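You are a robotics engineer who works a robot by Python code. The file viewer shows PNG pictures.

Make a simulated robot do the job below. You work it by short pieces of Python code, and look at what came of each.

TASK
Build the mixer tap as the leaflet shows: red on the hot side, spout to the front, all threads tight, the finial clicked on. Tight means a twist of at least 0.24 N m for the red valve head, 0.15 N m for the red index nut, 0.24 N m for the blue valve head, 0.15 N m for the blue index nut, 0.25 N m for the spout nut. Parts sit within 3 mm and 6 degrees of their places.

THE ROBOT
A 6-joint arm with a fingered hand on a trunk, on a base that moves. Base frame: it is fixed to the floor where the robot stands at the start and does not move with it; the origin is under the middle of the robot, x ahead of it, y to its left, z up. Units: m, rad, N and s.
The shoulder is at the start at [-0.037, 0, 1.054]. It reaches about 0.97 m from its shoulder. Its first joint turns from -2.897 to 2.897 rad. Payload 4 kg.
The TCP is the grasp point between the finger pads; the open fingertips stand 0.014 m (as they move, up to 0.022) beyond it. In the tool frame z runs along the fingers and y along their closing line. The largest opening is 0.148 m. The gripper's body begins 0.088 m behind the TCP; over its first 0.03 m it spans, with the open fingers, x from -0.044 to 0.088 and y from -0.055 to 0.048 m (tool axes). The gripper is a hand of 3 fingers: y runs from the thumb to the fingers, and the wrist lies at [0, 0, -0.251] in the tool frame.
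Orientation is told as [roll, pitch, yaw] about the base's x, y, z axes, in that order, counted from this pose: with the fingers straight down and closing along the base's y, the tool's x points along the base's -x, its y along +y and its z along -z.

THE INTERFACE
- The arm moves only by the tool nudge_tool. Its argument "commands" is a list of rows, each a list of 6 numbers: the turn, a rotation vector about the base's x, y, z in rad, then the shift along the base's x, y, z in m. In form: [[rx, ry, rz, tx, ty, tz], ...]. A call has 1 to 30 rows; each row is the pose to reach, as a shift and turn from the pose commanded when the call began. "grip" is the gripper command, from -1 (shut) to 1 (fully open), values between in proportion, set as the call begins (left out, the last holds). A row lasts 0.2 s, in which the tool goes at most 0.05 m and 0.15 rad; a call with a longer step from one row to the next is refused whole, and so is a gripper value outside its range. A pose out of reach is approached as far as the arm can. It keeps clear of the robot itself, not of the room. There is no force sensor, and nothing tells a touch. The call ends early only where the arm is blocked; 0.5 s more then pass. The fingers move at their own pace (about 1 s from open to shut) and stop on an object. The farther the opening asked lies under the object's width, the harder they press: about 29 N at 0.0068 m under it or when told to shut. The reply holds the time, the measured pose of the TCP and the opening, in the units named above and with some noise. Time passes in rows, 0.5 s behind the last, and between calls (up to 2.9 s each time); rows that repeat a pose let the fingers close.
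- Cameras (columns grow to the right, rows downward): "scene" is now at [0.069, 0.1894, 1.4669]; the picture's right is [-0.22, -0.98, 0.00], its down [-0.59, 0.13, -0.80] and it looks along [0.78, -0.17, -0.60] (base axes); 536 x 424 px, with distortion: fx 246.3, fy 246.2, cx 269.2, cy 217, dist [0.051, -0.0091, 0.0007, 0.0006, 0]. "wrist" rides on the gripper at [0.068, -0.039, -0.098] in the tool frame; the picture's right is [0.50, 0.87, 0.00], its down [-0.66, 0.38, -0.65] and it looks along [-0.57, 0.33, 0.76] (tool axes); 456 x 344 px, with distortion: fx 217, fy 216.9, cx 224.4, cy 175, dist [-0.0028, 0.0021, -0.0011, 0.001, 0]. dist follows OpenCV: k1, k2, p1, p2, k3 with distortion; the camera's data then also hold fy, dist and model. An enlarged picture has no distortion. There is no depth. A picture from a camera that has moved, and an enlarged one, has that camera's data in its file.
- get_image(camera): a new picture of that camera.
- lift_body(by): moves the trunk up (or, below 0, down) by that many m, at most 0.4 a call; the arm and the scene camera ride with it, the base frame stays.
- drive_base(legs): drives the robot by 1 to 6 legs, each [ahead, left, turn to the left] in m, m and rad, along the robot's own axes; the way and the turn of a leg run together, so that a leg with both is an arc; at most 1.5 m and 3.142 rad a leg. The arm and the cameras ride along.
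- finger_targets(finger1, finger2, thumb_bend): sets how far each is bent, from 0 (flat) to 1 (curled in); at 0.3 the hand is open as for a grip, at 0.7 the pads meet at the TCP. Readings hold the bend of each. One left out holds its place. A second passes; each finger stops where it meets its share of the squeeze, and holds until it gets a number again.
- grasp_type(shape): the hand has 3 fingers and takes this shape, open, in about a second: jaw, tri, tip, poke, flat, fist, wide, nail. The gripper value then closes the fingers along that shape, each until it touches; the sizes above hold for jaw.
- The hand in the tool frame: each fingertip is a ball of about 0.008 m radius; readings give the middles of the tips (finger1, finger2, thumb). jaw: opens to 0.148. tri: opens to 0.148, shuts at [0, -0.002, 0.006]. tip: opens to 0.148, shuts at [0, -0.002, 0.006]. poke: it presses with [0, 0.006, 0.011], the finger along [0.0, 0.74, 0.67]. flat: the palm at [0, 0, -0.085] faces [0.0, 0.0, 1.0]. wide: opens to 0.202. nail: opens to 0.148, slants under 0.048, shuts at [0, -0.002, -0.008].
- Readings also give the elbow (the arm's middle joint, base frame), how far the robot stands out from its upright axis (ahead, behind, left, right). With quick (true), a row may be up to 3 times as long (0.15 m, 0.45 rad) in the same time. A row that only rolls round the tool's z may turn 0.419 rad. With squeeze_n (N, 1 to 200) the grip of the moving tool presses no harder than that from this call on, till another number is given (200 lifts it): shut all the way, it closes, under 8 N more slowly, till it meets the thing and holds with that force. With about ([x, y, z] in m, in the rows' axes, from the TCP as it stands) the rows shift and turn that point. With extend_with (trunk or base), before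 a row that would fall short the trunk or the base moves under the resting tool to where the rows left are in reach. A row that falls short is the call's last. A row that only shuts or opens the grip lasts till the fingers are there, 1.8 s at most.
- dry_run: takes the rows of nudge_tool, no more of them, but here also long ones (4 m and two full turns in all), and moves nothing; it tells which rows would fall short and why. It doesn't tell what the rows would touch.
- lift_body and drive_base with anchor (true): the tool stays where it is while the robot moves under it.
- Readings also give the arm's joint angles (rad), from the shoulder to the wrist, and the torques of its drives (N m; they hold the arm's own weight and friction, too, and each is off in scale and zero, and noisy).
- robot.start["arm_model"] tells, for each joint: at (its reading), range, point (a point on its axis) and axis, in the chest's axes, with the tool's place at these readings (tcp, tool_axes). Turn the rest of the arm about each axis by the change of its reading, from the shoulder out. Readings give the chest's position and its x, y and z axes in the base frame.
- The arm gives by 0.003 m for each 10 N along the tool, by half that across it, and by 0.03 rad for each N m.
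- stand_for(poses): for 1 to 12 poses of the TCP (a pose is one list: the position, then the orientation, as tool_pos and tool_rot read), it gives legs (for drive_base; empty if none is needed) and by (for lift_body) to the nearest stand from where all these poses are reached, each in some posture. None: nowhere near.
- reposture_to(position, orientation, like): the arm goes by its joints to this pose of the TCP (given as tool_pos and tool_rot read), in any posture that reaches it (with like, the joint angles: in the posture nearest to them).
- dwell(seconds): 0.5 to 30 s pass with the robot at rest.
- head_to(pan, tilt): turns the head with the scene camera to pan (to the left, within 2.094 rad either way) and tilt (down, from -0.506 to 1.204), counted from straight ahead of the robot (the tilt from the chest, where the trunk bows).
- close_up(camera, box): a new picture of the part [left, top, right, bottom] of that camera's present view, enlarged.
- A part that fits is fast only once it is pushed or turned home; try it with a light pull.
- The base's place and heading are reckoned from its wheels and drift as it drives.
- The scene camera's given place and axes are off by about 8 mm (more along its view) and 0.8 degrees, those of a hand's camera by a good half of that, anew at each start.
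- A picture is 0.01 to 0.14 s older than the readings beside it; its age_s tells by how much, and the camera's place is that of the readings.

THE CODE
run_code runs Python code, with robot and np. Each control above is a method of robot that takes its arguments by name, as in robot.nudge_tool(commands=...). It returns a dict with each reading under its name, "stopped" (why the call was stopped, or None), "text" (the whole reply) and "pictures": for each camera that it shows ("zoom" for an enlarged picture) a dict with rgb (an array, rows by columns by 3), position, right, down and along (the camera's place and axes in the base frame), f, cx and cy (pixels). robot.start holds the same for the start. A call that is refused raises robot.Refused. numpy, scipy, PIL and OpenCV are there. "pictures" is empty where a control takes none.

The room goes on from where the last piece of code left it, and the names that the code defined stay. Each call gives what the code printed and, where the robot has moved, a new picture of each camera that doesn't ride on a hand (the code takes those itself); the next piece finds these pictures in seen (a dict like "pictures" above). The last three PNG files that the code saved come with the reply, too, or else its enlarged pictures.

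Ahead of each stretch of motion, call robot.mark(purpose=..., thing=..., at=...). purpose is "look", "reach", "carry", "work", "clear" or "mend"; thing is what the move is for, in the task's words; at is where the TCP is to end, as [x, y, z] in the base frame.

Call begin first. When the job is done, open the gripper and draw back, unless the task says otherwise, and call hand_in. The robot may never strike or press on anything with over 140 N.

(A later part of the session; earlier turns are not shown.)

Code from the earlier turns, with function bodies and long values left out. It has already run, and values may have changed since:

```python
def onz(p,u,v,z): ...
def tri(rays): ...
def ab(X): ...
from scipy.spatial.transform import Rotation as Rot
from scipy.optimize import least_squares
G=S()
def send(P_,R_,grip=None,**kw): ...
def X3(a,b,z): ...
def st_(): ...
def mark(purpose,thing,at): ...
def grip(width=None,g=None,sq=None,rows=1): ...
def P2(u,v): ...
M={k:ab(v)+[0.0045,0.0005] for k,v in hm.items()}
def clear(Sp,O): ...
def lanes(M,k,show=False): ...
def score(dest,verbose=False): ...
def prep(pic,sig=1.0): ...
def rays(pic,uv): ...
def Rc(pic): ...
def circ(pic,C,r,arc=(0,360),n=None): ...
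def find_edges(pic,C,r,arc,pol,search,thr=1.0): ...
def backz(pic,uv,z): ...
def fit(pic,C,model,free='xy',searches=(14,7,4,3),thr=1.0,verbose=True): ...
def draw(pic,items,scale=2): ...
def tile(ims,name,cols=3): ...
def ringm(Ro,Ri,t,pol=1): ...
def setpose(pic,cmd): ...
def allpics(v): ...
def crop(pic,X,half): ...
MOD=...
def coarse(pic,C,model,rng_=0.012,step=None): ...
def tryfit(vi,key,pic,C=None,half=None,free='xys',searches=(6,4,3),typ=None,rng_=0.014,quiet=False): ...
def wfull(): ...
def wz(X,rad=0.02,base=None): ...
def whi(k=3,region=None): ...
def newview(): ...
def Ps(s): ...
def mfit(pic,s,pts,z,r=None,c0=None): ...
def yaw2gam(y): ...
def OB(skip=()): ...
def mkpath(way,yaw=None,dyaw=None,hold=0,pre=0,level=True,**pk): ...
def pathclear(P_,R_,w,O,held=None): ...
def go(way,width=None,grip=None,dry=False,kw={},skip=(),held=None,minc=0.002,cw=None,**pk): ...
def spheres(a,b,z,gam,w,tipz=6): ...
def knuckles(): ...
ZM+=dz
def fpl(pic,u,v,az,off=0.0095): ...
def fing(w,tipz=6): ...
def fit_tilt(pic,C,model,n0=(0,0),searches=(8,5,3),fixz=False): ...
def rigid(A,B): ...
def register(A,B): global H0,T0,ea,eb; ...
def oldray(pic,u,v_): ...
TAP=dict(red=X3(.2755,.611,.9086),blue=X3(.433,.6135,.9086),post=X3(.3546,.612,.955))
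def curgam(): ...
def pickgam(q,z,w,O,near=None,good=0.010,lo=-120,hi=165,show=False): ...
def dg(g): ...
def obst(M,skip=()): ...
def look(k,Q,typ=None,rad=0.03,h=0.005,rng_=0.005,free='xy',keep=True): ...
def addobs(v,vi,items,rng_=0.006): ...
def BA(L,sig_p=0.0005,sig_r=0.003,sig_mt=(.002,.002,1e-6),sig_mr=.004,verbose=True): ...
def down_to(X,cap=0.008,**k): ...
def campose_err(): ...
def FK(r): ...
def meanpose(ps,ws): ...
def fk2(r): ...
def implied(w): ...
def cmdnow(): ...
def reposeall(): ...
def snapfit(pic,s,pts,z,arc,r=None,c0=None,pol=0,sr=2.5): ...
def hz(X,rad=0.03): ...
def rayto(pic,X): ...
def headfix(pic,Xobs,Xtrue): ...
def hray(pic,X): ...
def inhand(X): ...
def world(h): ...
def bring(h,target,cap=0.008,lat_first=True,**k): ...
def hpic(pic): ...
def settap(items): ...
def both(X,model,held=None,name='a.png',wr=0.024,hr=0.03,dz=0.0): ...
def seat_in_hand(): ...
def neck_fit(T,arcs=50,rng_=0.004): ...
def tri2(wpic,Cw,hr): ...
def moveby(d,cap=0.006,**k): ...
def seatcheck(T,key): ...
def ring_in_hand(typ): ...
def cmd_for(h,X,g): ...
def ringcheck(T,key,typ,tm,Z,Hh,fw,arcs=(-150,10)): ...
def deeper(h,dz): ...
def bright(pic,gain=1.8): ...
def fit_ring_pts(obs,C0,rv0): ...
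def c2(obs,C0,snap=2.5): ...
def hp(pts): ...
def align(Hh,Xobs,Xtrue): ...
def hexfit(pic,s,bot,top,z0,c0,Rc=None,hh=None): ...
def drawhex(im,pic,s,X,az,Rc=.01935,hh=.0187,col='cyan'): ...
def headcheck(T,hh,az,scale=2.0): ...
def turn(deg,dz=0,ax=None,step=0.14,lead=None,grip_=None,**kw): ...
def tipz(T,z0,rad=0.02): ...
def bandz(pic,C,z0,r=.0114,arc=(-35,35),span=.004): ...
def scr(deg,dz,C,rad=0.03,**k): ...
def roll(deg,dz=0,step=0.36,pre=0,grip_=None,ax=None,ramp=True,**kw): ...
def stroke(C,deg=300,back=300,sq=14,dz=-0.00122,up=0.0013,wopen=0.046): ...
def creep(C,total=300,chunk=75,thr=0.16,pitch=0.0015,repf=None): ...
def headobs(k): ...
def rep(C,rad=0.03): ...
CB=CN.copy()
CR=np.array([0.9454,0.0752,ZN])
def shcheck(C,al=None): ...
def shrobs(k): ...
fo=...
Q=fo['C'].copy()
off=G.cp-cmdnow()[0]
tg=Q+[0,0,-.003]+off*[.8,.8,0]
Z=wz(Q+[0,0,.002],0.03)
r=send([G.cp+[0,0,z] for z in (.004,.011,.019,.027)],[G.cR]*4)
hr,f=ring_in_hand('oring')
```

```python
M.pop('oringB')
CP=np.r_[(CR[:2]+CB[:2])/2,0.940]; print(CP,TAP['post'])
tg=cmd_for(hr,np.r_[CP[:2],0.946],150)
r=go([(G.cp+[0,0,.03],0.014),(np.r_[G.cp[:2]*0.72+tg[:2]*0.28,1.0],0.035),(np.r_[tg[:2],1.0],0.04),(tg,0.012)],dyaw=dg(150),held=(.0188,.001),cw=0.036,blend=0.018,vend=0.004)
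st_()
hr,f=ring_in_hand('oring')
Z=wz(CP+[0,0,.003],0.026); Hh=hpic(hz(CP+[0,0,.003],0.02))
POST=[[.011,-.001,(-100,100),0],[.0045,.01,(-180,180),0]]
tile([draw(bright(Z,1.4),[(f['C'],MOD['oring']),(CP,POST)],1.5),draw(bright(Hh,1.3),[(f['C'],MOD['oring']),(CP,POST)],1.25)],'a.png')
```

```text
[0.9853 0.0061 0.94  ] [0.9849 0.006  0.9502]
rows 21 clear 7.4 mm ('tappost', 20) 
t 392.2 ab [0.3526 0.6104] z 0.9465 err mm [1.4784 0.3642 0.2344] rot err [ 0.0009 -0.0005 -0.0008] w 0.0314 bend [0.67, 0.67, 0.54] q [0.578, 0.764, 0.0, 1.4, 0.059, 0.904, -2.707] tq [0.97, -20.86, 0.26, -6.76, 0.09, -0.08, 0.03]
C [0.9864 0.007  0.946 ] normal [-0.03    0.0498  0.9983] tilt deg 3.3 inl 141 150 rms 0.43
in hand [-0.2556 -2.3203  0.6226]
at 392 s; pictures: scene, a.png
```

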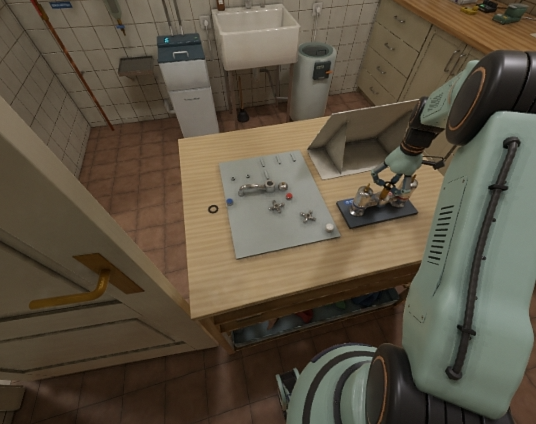

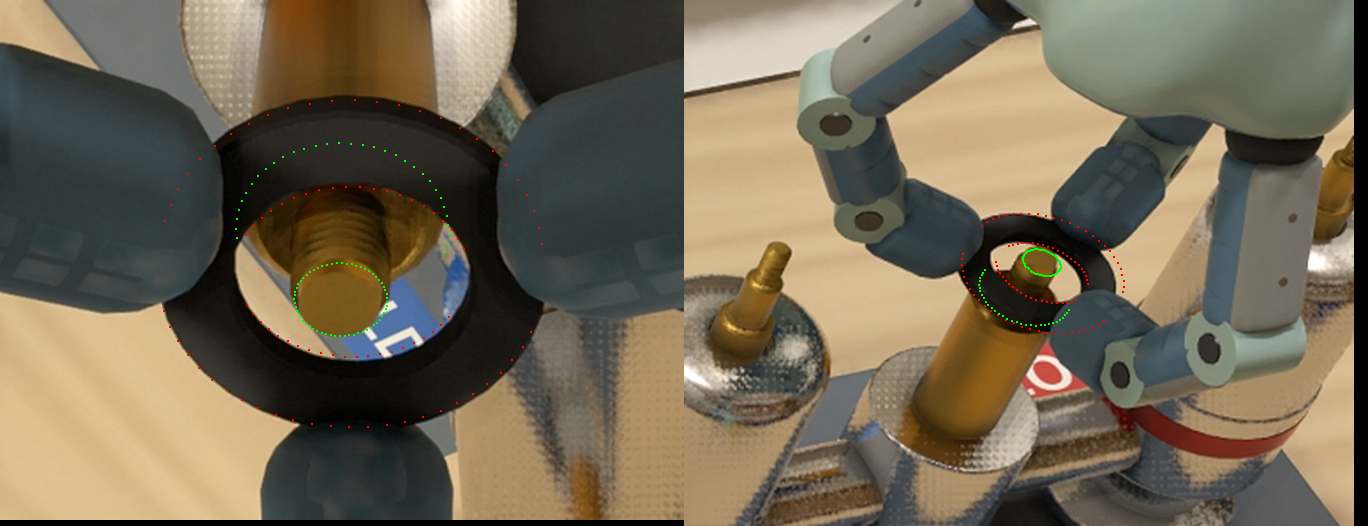

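```python
def rotpic(pic,rv,C):
    Rm=Rot.from_rotvec(rv).as_matrix(); o=dict(pic); o['position']=C+Rm.T@(pic['position']-C)
    for k in('right','down','along'): o[k]=Rm.T@pic[k]
    return o
def fit2(obs,C,rv=(0,0),searches=(6,4,3),tiltw=.5):
    """obs: list of (pic,model); joint ring fit with tilt"""
    C=np.array(C,float); rv=np.r_[rv[:2],0.]
    for pic,_ in obs: prep(pic)
    for sr in searches:
        E=[[find_edges(rotpic(pic,rv,C),C+[0,0,m[1]],m[0],m[2],m[3],sr) for m in mod] for pic,mod in obs]
        def res(x):
            C2=C+x[:3]; out=[]
            for (pic,mod),Ei in zip(obs,E):
                o=rotpic(pic,rv+np.r_[x[3:5],0],C2); pxm=np.linalg.norm(C-pic['position'])/pic['f']
                out+=[(np.linalg.norm(backz(o,e,C2[2]+m[1])[:,:2]-C2[:2],axis=1)-m[0])/pxm for m,e in zip(mod,Ei) if len(e)]
            return np.r_[np.concatenate(out),x[:3]/.02,(rv[:2]+x[3:])/tiltw]
        s=least_squares(res,np.zeros(5),loss='cauchy',f_scale=max(.5,sr/6),x_scale=[1e-3]*3+[.02]*2); C=C+s.x[:3]; rv=rv+np.r_[s.x[3:5],0]
    rr=s.fun[:-5]; inl=np.abs(rr)<1.3; nrm=Rot.from_rotvec(rv).apply([0,0,1])
    print('C',C,'normal',nrm,'tilt %.1f'%np.degrees(np.linalg.norm(rv)),'inl',inl.sum(),len(rr),'rms %.2f'%np.sqrt(np.mean(rr[inl]**2)))
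    return dict(C=C,rv=rv,n=nrm,pics=[rotpic(p,rv,C) for p,_ in obs])
STUD=[[.0043,0,(-180,180),0]]
fsw=fit(Z,onz(Z,*Ps(1.5)(339,301),.9502),[[.0043,0,(80,280),0]],'xyr',searches=(5,3))
fsh=fit(Hh,onz(Hh,*Ps(1.25)(1037-684,262),.9502),[[.0043,0,(80,280),0]],'xyr',searches=(3,2.5))
print('tri',tri([rayto(Z,fsw['C']),rayto(Hh,fsh['C'])]))
Ha=align(Hh,fsh['C'],fsw['C'])
Ro,t_,Ri=.01876,.00327,.01167
mw=[[Ro,t_,(105,165),1],[Ro,t_,(195,255),1],[Ro,0,(-35,35),1],[Ri,t_,(-75,-45),-1],[Ri,t_,(45,75),-1],[Ri,0,(110,250),-1]]
mh=[[Ro,t_,(150,215),1],[Ro,t_,(85,125),1],[Ro,0,(-70,10),1],[Ri,0,(115,245),-1]]
fr=fit2([(Z,mw),(Ha,mh)],f['C'],f['rv']); print('ring-stud',(fr['C']-fsw['C'])*1e3)
tile([draw(bright(fr['pics'][0],1.4),[(fr['C'],MOD['oring'])],1.5),draw(bright(fr['pics'][1],1.3),[(fr['C'],MOD['oring'])],1.6)],'a.png')
tile([draw(bright(Z,1.4),[(fsw['C']-[0,0,.0102],POST)],1.5),draw(bright(Ha,1.3),[(fsw['C']-[0,0,.0102],POST)],1.6)],'b.png')
```

```text
C [0.9851 0.0061 0.9502] r [np.float64(4.3)] n [57] rms 0.57
C [0.9842 0.0055 0.9502] r [np.float64(4.13)] n [54] rms 0.45
tri (array([0.9847, 0.0056, 0.9502]), [np.float64(0.0004595871844223276), np.float64(0.0004595871844220866)])
C [0.9864 0.0064 0.9453] normal [-0.0238  0.0641  0.9977] tilt 3.9 inl 194 226 rms 0.46
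ring-stud [ 1.2952  0.3559 -4.9324]
at 392 s; pictures: a.png, b.png
```

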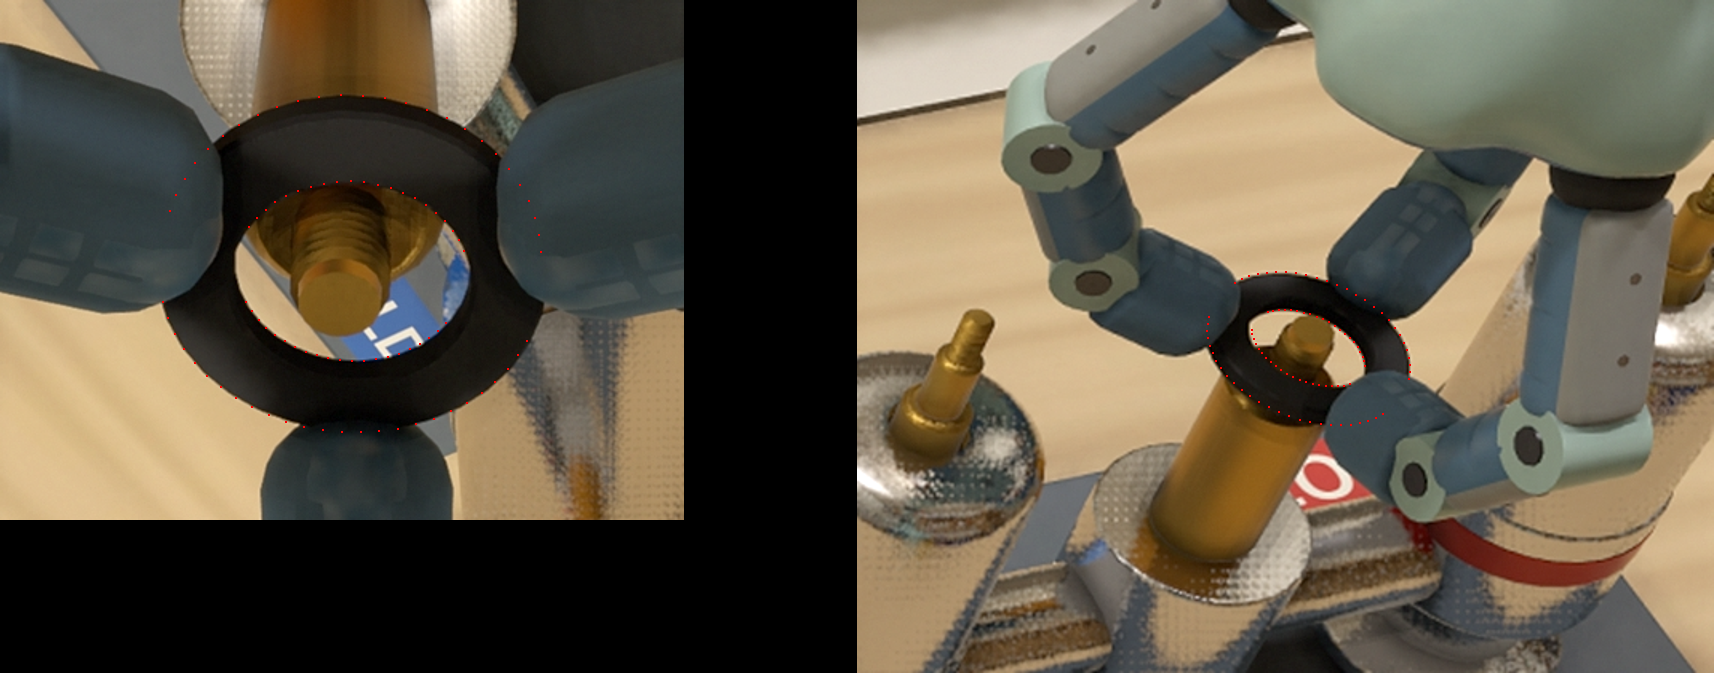

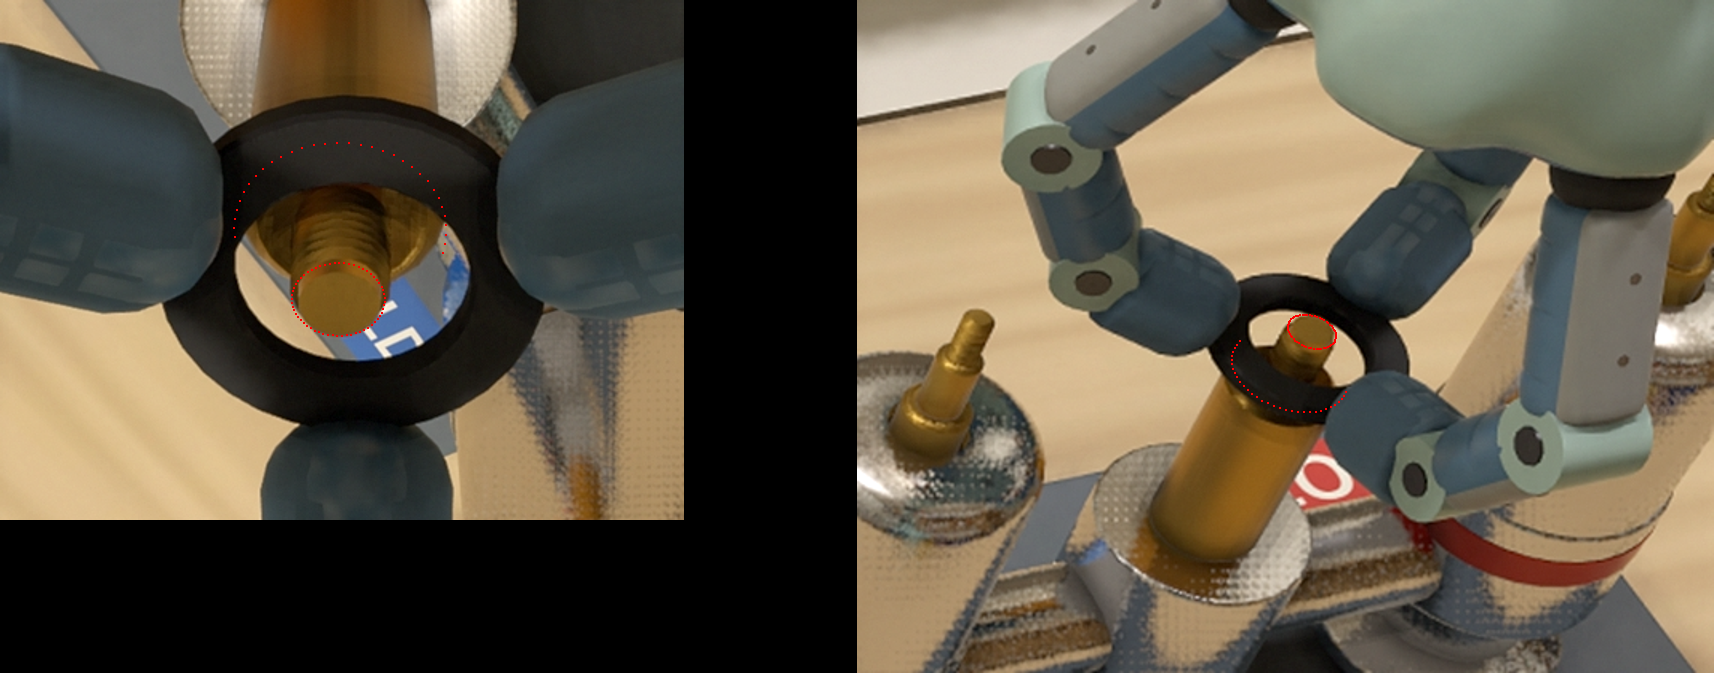

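```python
PAL=(fsh['C'].copy(),fsw['C'].copy()); STUDX=fsw['C'].copy()
def postcheck(fr,dmove,stud=True):
    C0=fr['C']+dmove
    Z=wz(np.r_[STUDX[:2],C0[2]+.001],0.026); Ha=align(hpic(hz(np.r_[STUDX[:2],C0[2]],0.02)),*PAL)
    fs=fit(Z,coarse(Z,STUDX,[[.0043,0,(80,280),0]],0.0025,0.0002),[[.0043,0,(80,280),0]],'xy',searches=(4,3))
    Z2=dict(Z); Z2['position']=Z['position']+(STUDX-fs['C'])
    C0=coarse(Z2,C0,mw,0.002,0.0002)
    f=fit2([(Z2,mw),(Ha,mh)],C0,fr['rv']); print('ring-stud',(f['C']-STUDX)*1e3)
    a=draw(bright(f['pics'][0],1.4),[(f['C'],MOD['oring'])],1.5); b=draw(bright(f['pics'][1],1.3),[(f['C'],MOD['oring'])],1.6)
    tile([a,b],'a.png'); return f
d=np.array([-0.0013,-0.0003,-0.004])
r=go([(G.cp+d*[1,1,.4],0.003),(G.cp+d,0.003)],vend=.002,vstart=.002,blend=.001,minc=-1); st_()
fr=postcheck(fr,d)
```

```text
rows 2 clear 6.9 mm ('tappost', 1) 
t 392.8 ab [0.3524 0.6075] z 0.9426 err mm [ 0.1784 -0.5358  0.3344] rot err [ 0.0009 -0.0005 -0.0008] w 0.0314 bend [0.67, 0.67, 0.54] q [0.576, 0.775, 0.0, 1.391, 0.059, 0.902, -2.705] tq [1.15, -21.12, 0.12, -6.43, 0.05, -0.07, -0.01]
C [0.9849 0.0048 0.9502] r [4.3] n [50] rms 0.77
C [0.9838 0.0061 0.9409] normal [-0.0173  0.0737  0.9971] tilt 4.3 inl 177 218 rms 0.59
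ring-stud [-1.256   0.0246 -9.3027]
at 393 s; pictures: scene, a.png
```

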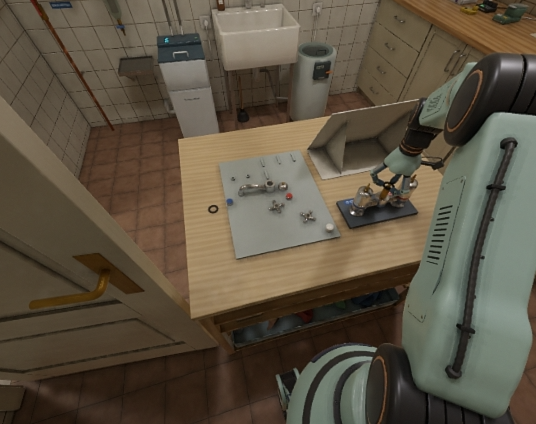

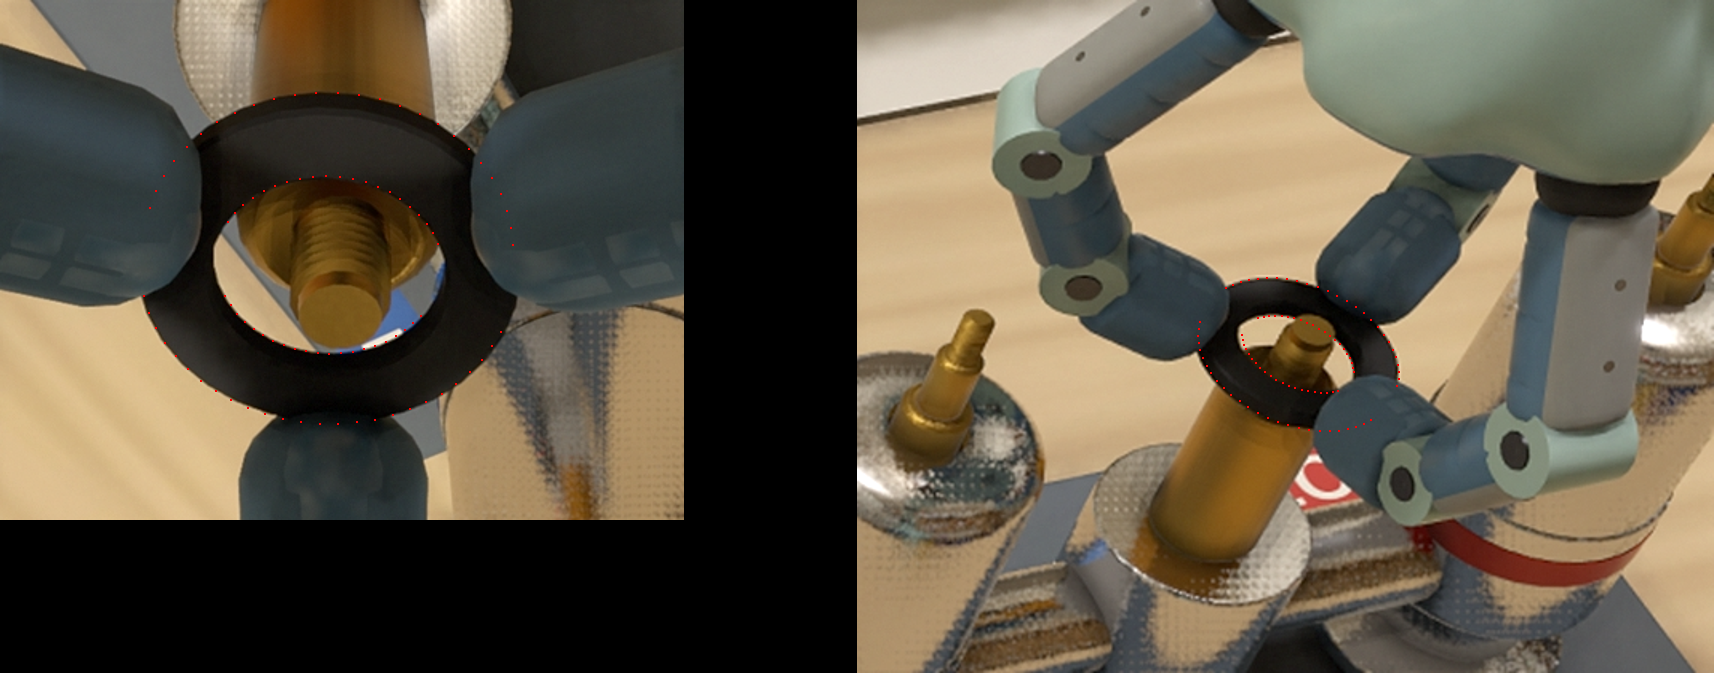

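```python
d=np.array([0.0010,0.0,-0.0008])
r=send([G.cp+d],[G.cR]); st_()
fr=postcheck(fr,d)
```

```text
t 393.5 ab [0.3533 0.6094] z 0.9414 err mm [ 1.2784 -0.4358 -0.0656] rot err [ 0.0009 -0.0005 -0.0028] w 0.0314 bend [0.67, 0.67, 0.54] q [0.574, 0.773, 0.0, 1.398, 0.059, 0.897, -2.705] tq [1.28, -20.54, 0.06, -6.22, -0.01, -0.12, 0.04]
C [0.9859 0.0049 0.9502] r [4.3] n [38] rms 0.55
C [0.9847 0.0058 0.9406] normal [-0.0183  0.0645  0.9978] tilt 3.8 inl 182 216 rms 0.51
ring-stud [-0.3843 -0.2946 -9.5752]
at 393 s; pictures: scene, a.png
```

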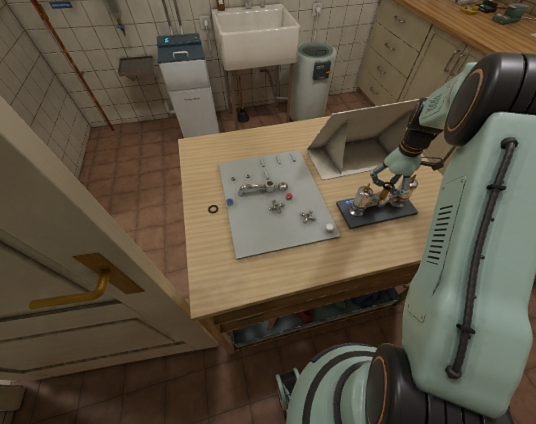

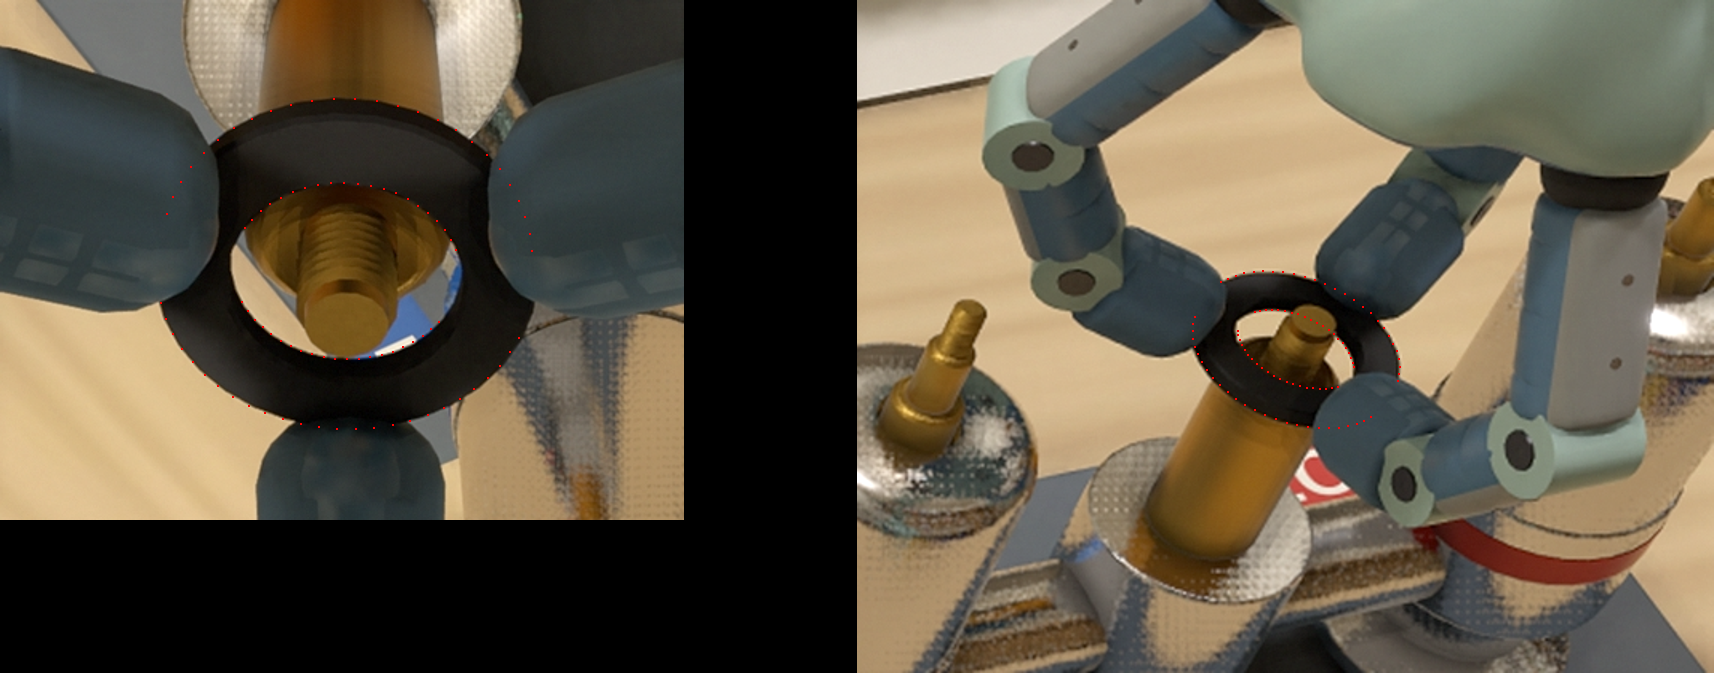

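```python
d=np.array([0.0003,0.0002,-0.007])
r=send([G.cp+d*[1,1,t] for t in (.12,.27,.45,.63,.82,1)],[G.cR]*6); st_()
fr=postcheck(fr,d)
```

```text
t 395.2 ab [0.3527 0.6109] z 0.9362 err mm [1.9784 0.6642 1.7344] rot err [ 0.001   0.0017 -0.0008] w 0.0317 bend [0.67, 0.67, 0.54] q [0.576, 0.782, 0.0, 1.401, 0.059, 0.883, -2.707] tq [1.27, -18.85, 0.18, -4.87, 0.07, 0.14, -0.05]
C [0.9855 0.0051 0.9502] r [4.3] n [61] rms 0.5
C [0.9858 0.0072 0.9349] normal [0.0289 0.0858 0.9959] tilt 5.2 inl 109 167 rms 0.64
ring-stud [  0.7646   1.1285 -15.2868]
at 395 s; pictures: scene, a.png
```

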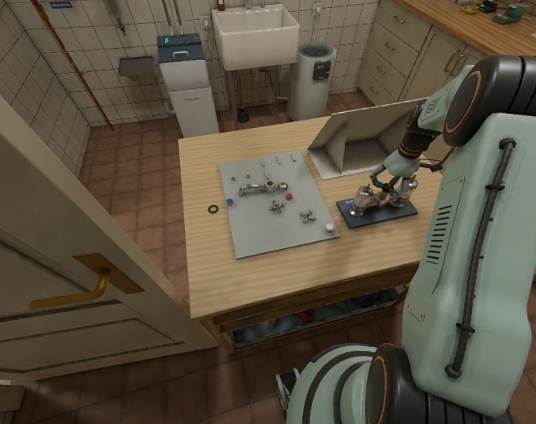

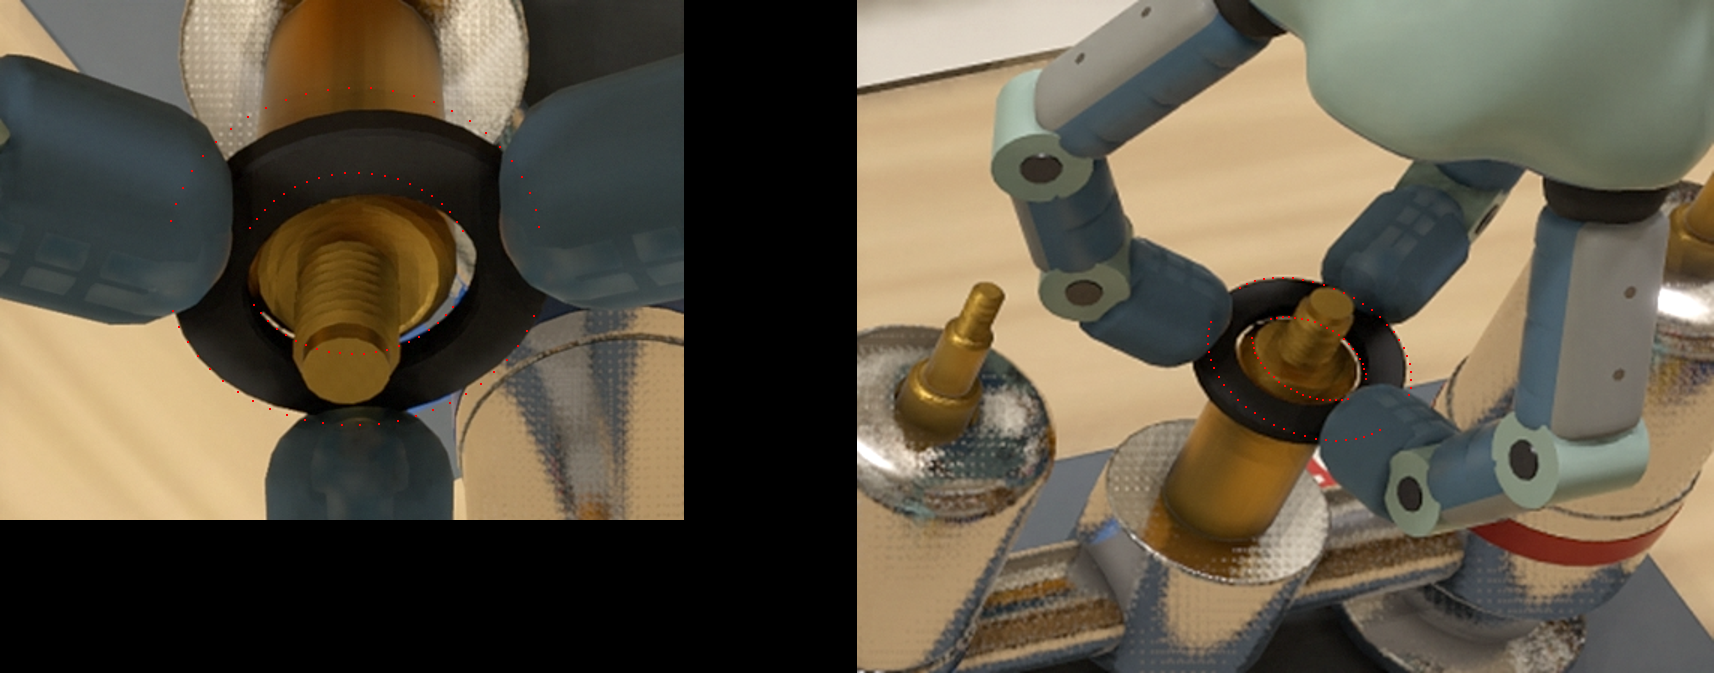

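```python
C0=np.r_[STUDX[:2],0.936]
Z=wz(C0+[0,0,.001],0.022); Ha=align(hpic(hz(C0,0.02)),*PAL)
fs=fit(Z,coarse(Z,STUDX,[[.0043,0,(80,280),0]],0.0025,0.0002),[[.0043,0,(80,280),0]],'xy',searches=(4,3))
Z2=dict(Z); Z2['position']=Z['position']+(STUDX-fs['C'])
best=None
for rv0 in ([0.1,0],[0.15,0.05],[0.2,0.1],[0.15,-0.05]):
    f=fit2([(Z2,mw),(Ha,mh)],C0,rv0,searches=(14,9,6,4,3)); print((f['C']-STUDX)*1e3)
tile([draw(bright(f['pics'][0],1.8),[(f['C'],MOD['oring'])],1.8),draw(bright(f['pics'][1],1.5),[(f['C'],MOD['oring'])],1.6)],'a.png')
```

```text
C [0.9856 0.0051 0.9502] r [4.3] n [61] rms 0.63
C [0.9864 0.0059 0.9343] normal [ 0.1081 -0.0389  0.9934] tilt 6.6 inl 141 194 rms 0.58
[  1.3168  -0.2382 -15.9395]
C [0.9864 0.0059 0.9343] normal [ 0.1081 -0.0389  0.9934] tilt 6.6 inl 141 194 rms 0.58
[  1.3168  -0.2382 -15.9395]
C [0.9864 0.0059 0.9343] normal [ 0.1081 -0.0389  0.9934] tilt 6.6 inl 141 194 rms 0.58
[  1.3168  -0.2382 -15.9395]
C [0.9864 0.0059 0.9343] normal [ 0.1081 -0.0389  0.9934] tilt 6.6 inl 141 194 rms 0.58
[  1.3168  -0.2382 -15.9395]
at 395 s; pictures: a.png
```

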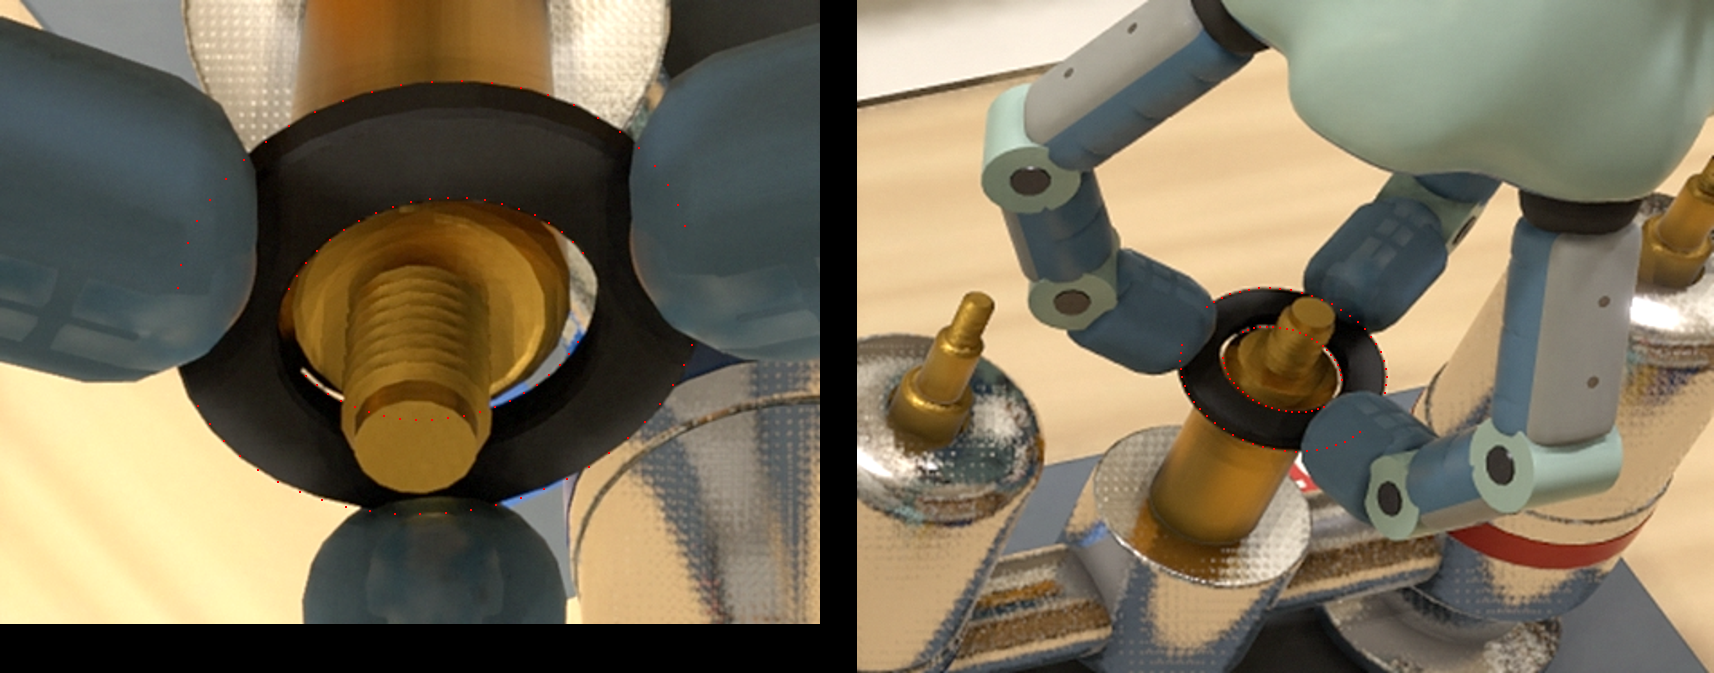

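```python
fr=f
d=np.array([-0.0015,0.0002,0.0])
r=send([G.cp+d*t+[0,0,.0003] for t in (.5,1)]+[G.cp+d],[G.cR]*3); st_()
fr=postcheck(fr,d+[0,0,-.001])
```

```text
t 396.0 ab [0.3517 0.6092] z 0.9345 err mm [1.5784 0.4642 0.0344] rot err [ 0.0009 -0.0005 -0.0008] w 0.0309 bend [0.67, 0.67, 0.55] q [0.576, 0.785, 0.0, 1.395, 0.059, 0.887, -2.709] tq [1.64, -20.39, 0.18, -6.59, 0.06, 0.05, -0.07]
C [0.9848 0.0043 0.9502] r [4.3] n [61] rms 0.48
C [0.9852 0.0067 0.9324] normal [ 0.0734 -0.0201  0.9971] tilt 4.4 inl 128 187 rms 0.63
ring-stud [  0.1461   0.6399 -17.8269]
at 396 s; pictures: scene, a.png
```

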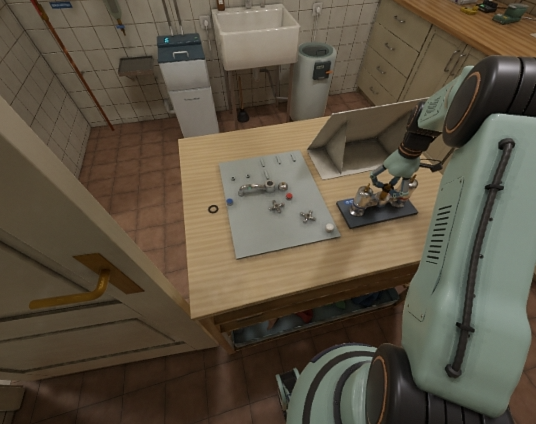

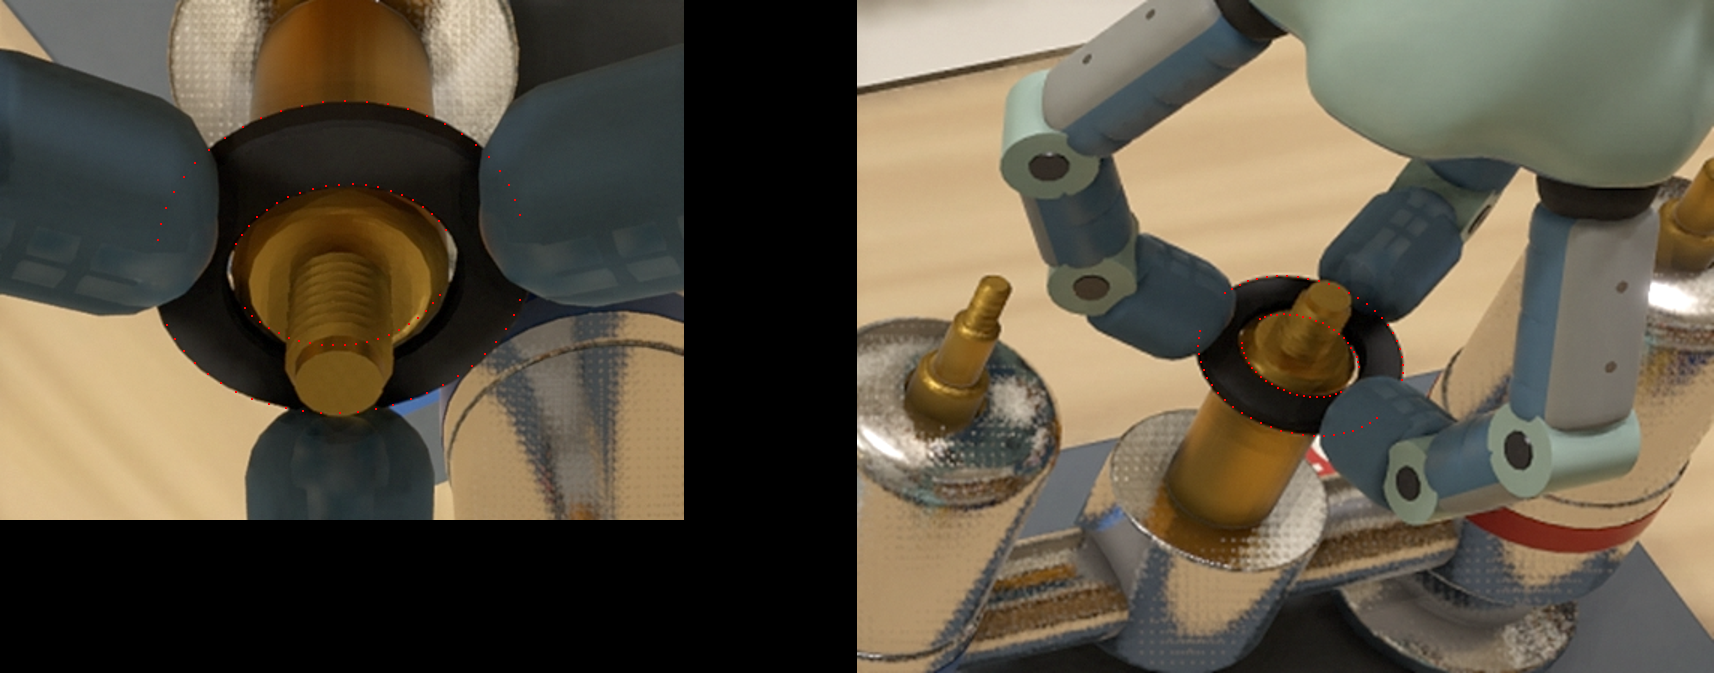

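```python
d=np.array([-0.0002,-0.0002,-0.0345])
r=go([(G.cp+d*[1,1,.15],0.003),(G.cp+d,0.005)],vend=.002,vstart=.002,blend=.002,minc=-1,cw=0.036); st_()
C0=np.r_[STUDX[:2],0.897]
Z=wz(C0+[0,0,.01],0.035); Ha=align(hpic(hz(C0+[0,0,.02],0.04)),*PAL)
tile([draw(bright(Z,1.4),[],1.5),draw(bright(Ha,1.3),[],1.6)],'a.png')
```

```text
rows 8 clear 4.5 mm ('tapred', 7) 
t 397.8 ab [0.3523 0.6082] z 0.9 err mm [ 1.1784 -0.3358  0.0344] rot err [ 0.0009 -0.0005 -0.0008] w 0.0304 bend [0.67, 0.67, 0.55] q [0.572, 0.843, 0.0, 1.396, 0.063, 0.827, -2.709] tq [1.2, -21.72, 0.46, -5.38, 0.08, -0.09, -0.08]
at 398 s; pictures: scene, a.png
```

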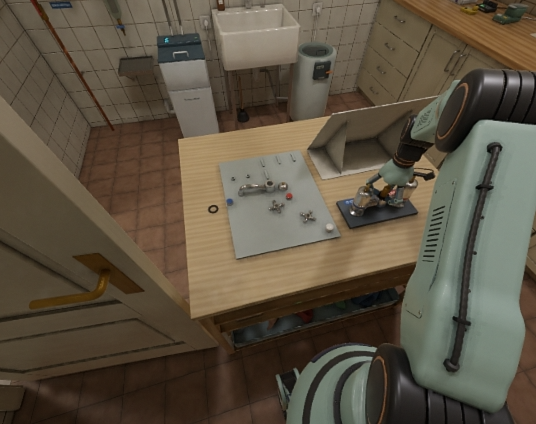

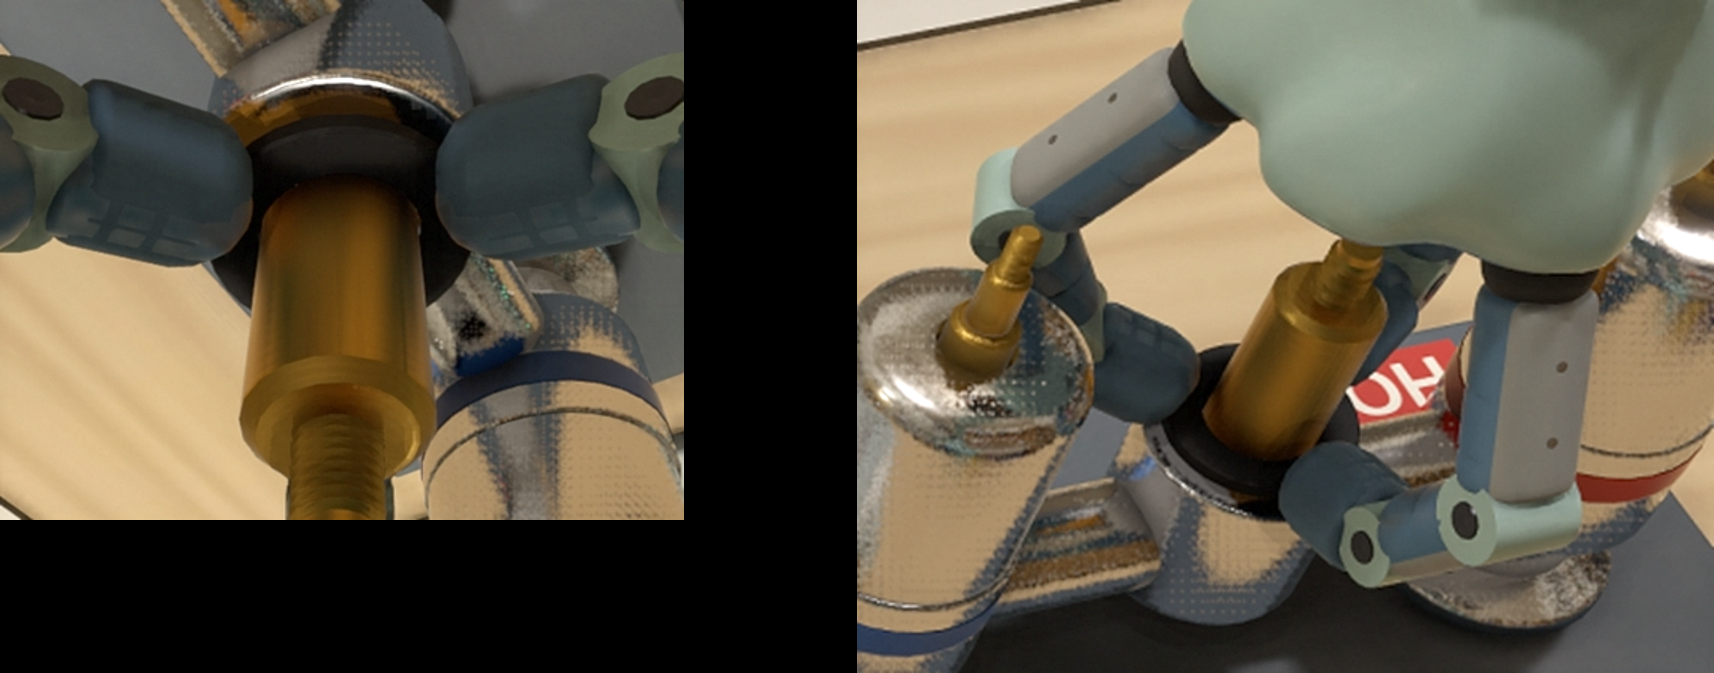

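```python
r=send([G.cp+[0,0,-.002]],[G.cR]); mark('clear','O-ring',G.cp+[0,0,.1])
r=grip(width=0.043); st_()
Ha=align(hpic(hz(np.r_[STUDX[:2],0.9],0.03)),*PAL)
Hs=hpic(hz(X3(0.74,0.43,ZM+.025),0.075)); Hn=hpic(hz(X3(0.685,0.43,ZM+.02),0.035))
tile([draw(bright(Ha,1.4),[(np.r_[STUDX[:2],.8946],MOD['oring'])],1.25),draw(bright(Hn,1.2),[],1.25)],'a.png'); draw(bright(Hs,1.2),[],2.4).save('b.png')
```

```text
t 399.4 ab [0.3526 0.6091] z 0.8977 err mm [ 2.0784 -0.1358 -0.2656] rot err [ 0.0019  0.0012 -0.0008] w 0.0463 bend [0.63, 0.63, 0.51] q [0.572, 0.845, 0.0, 1.398, 0.063, 0.824, -2.709] tq [1.28, -21.04, 0.03, -5.97, 0.01, 0.02, -0.02]
at 399 s; pictures: scene, a.png, b.png
```

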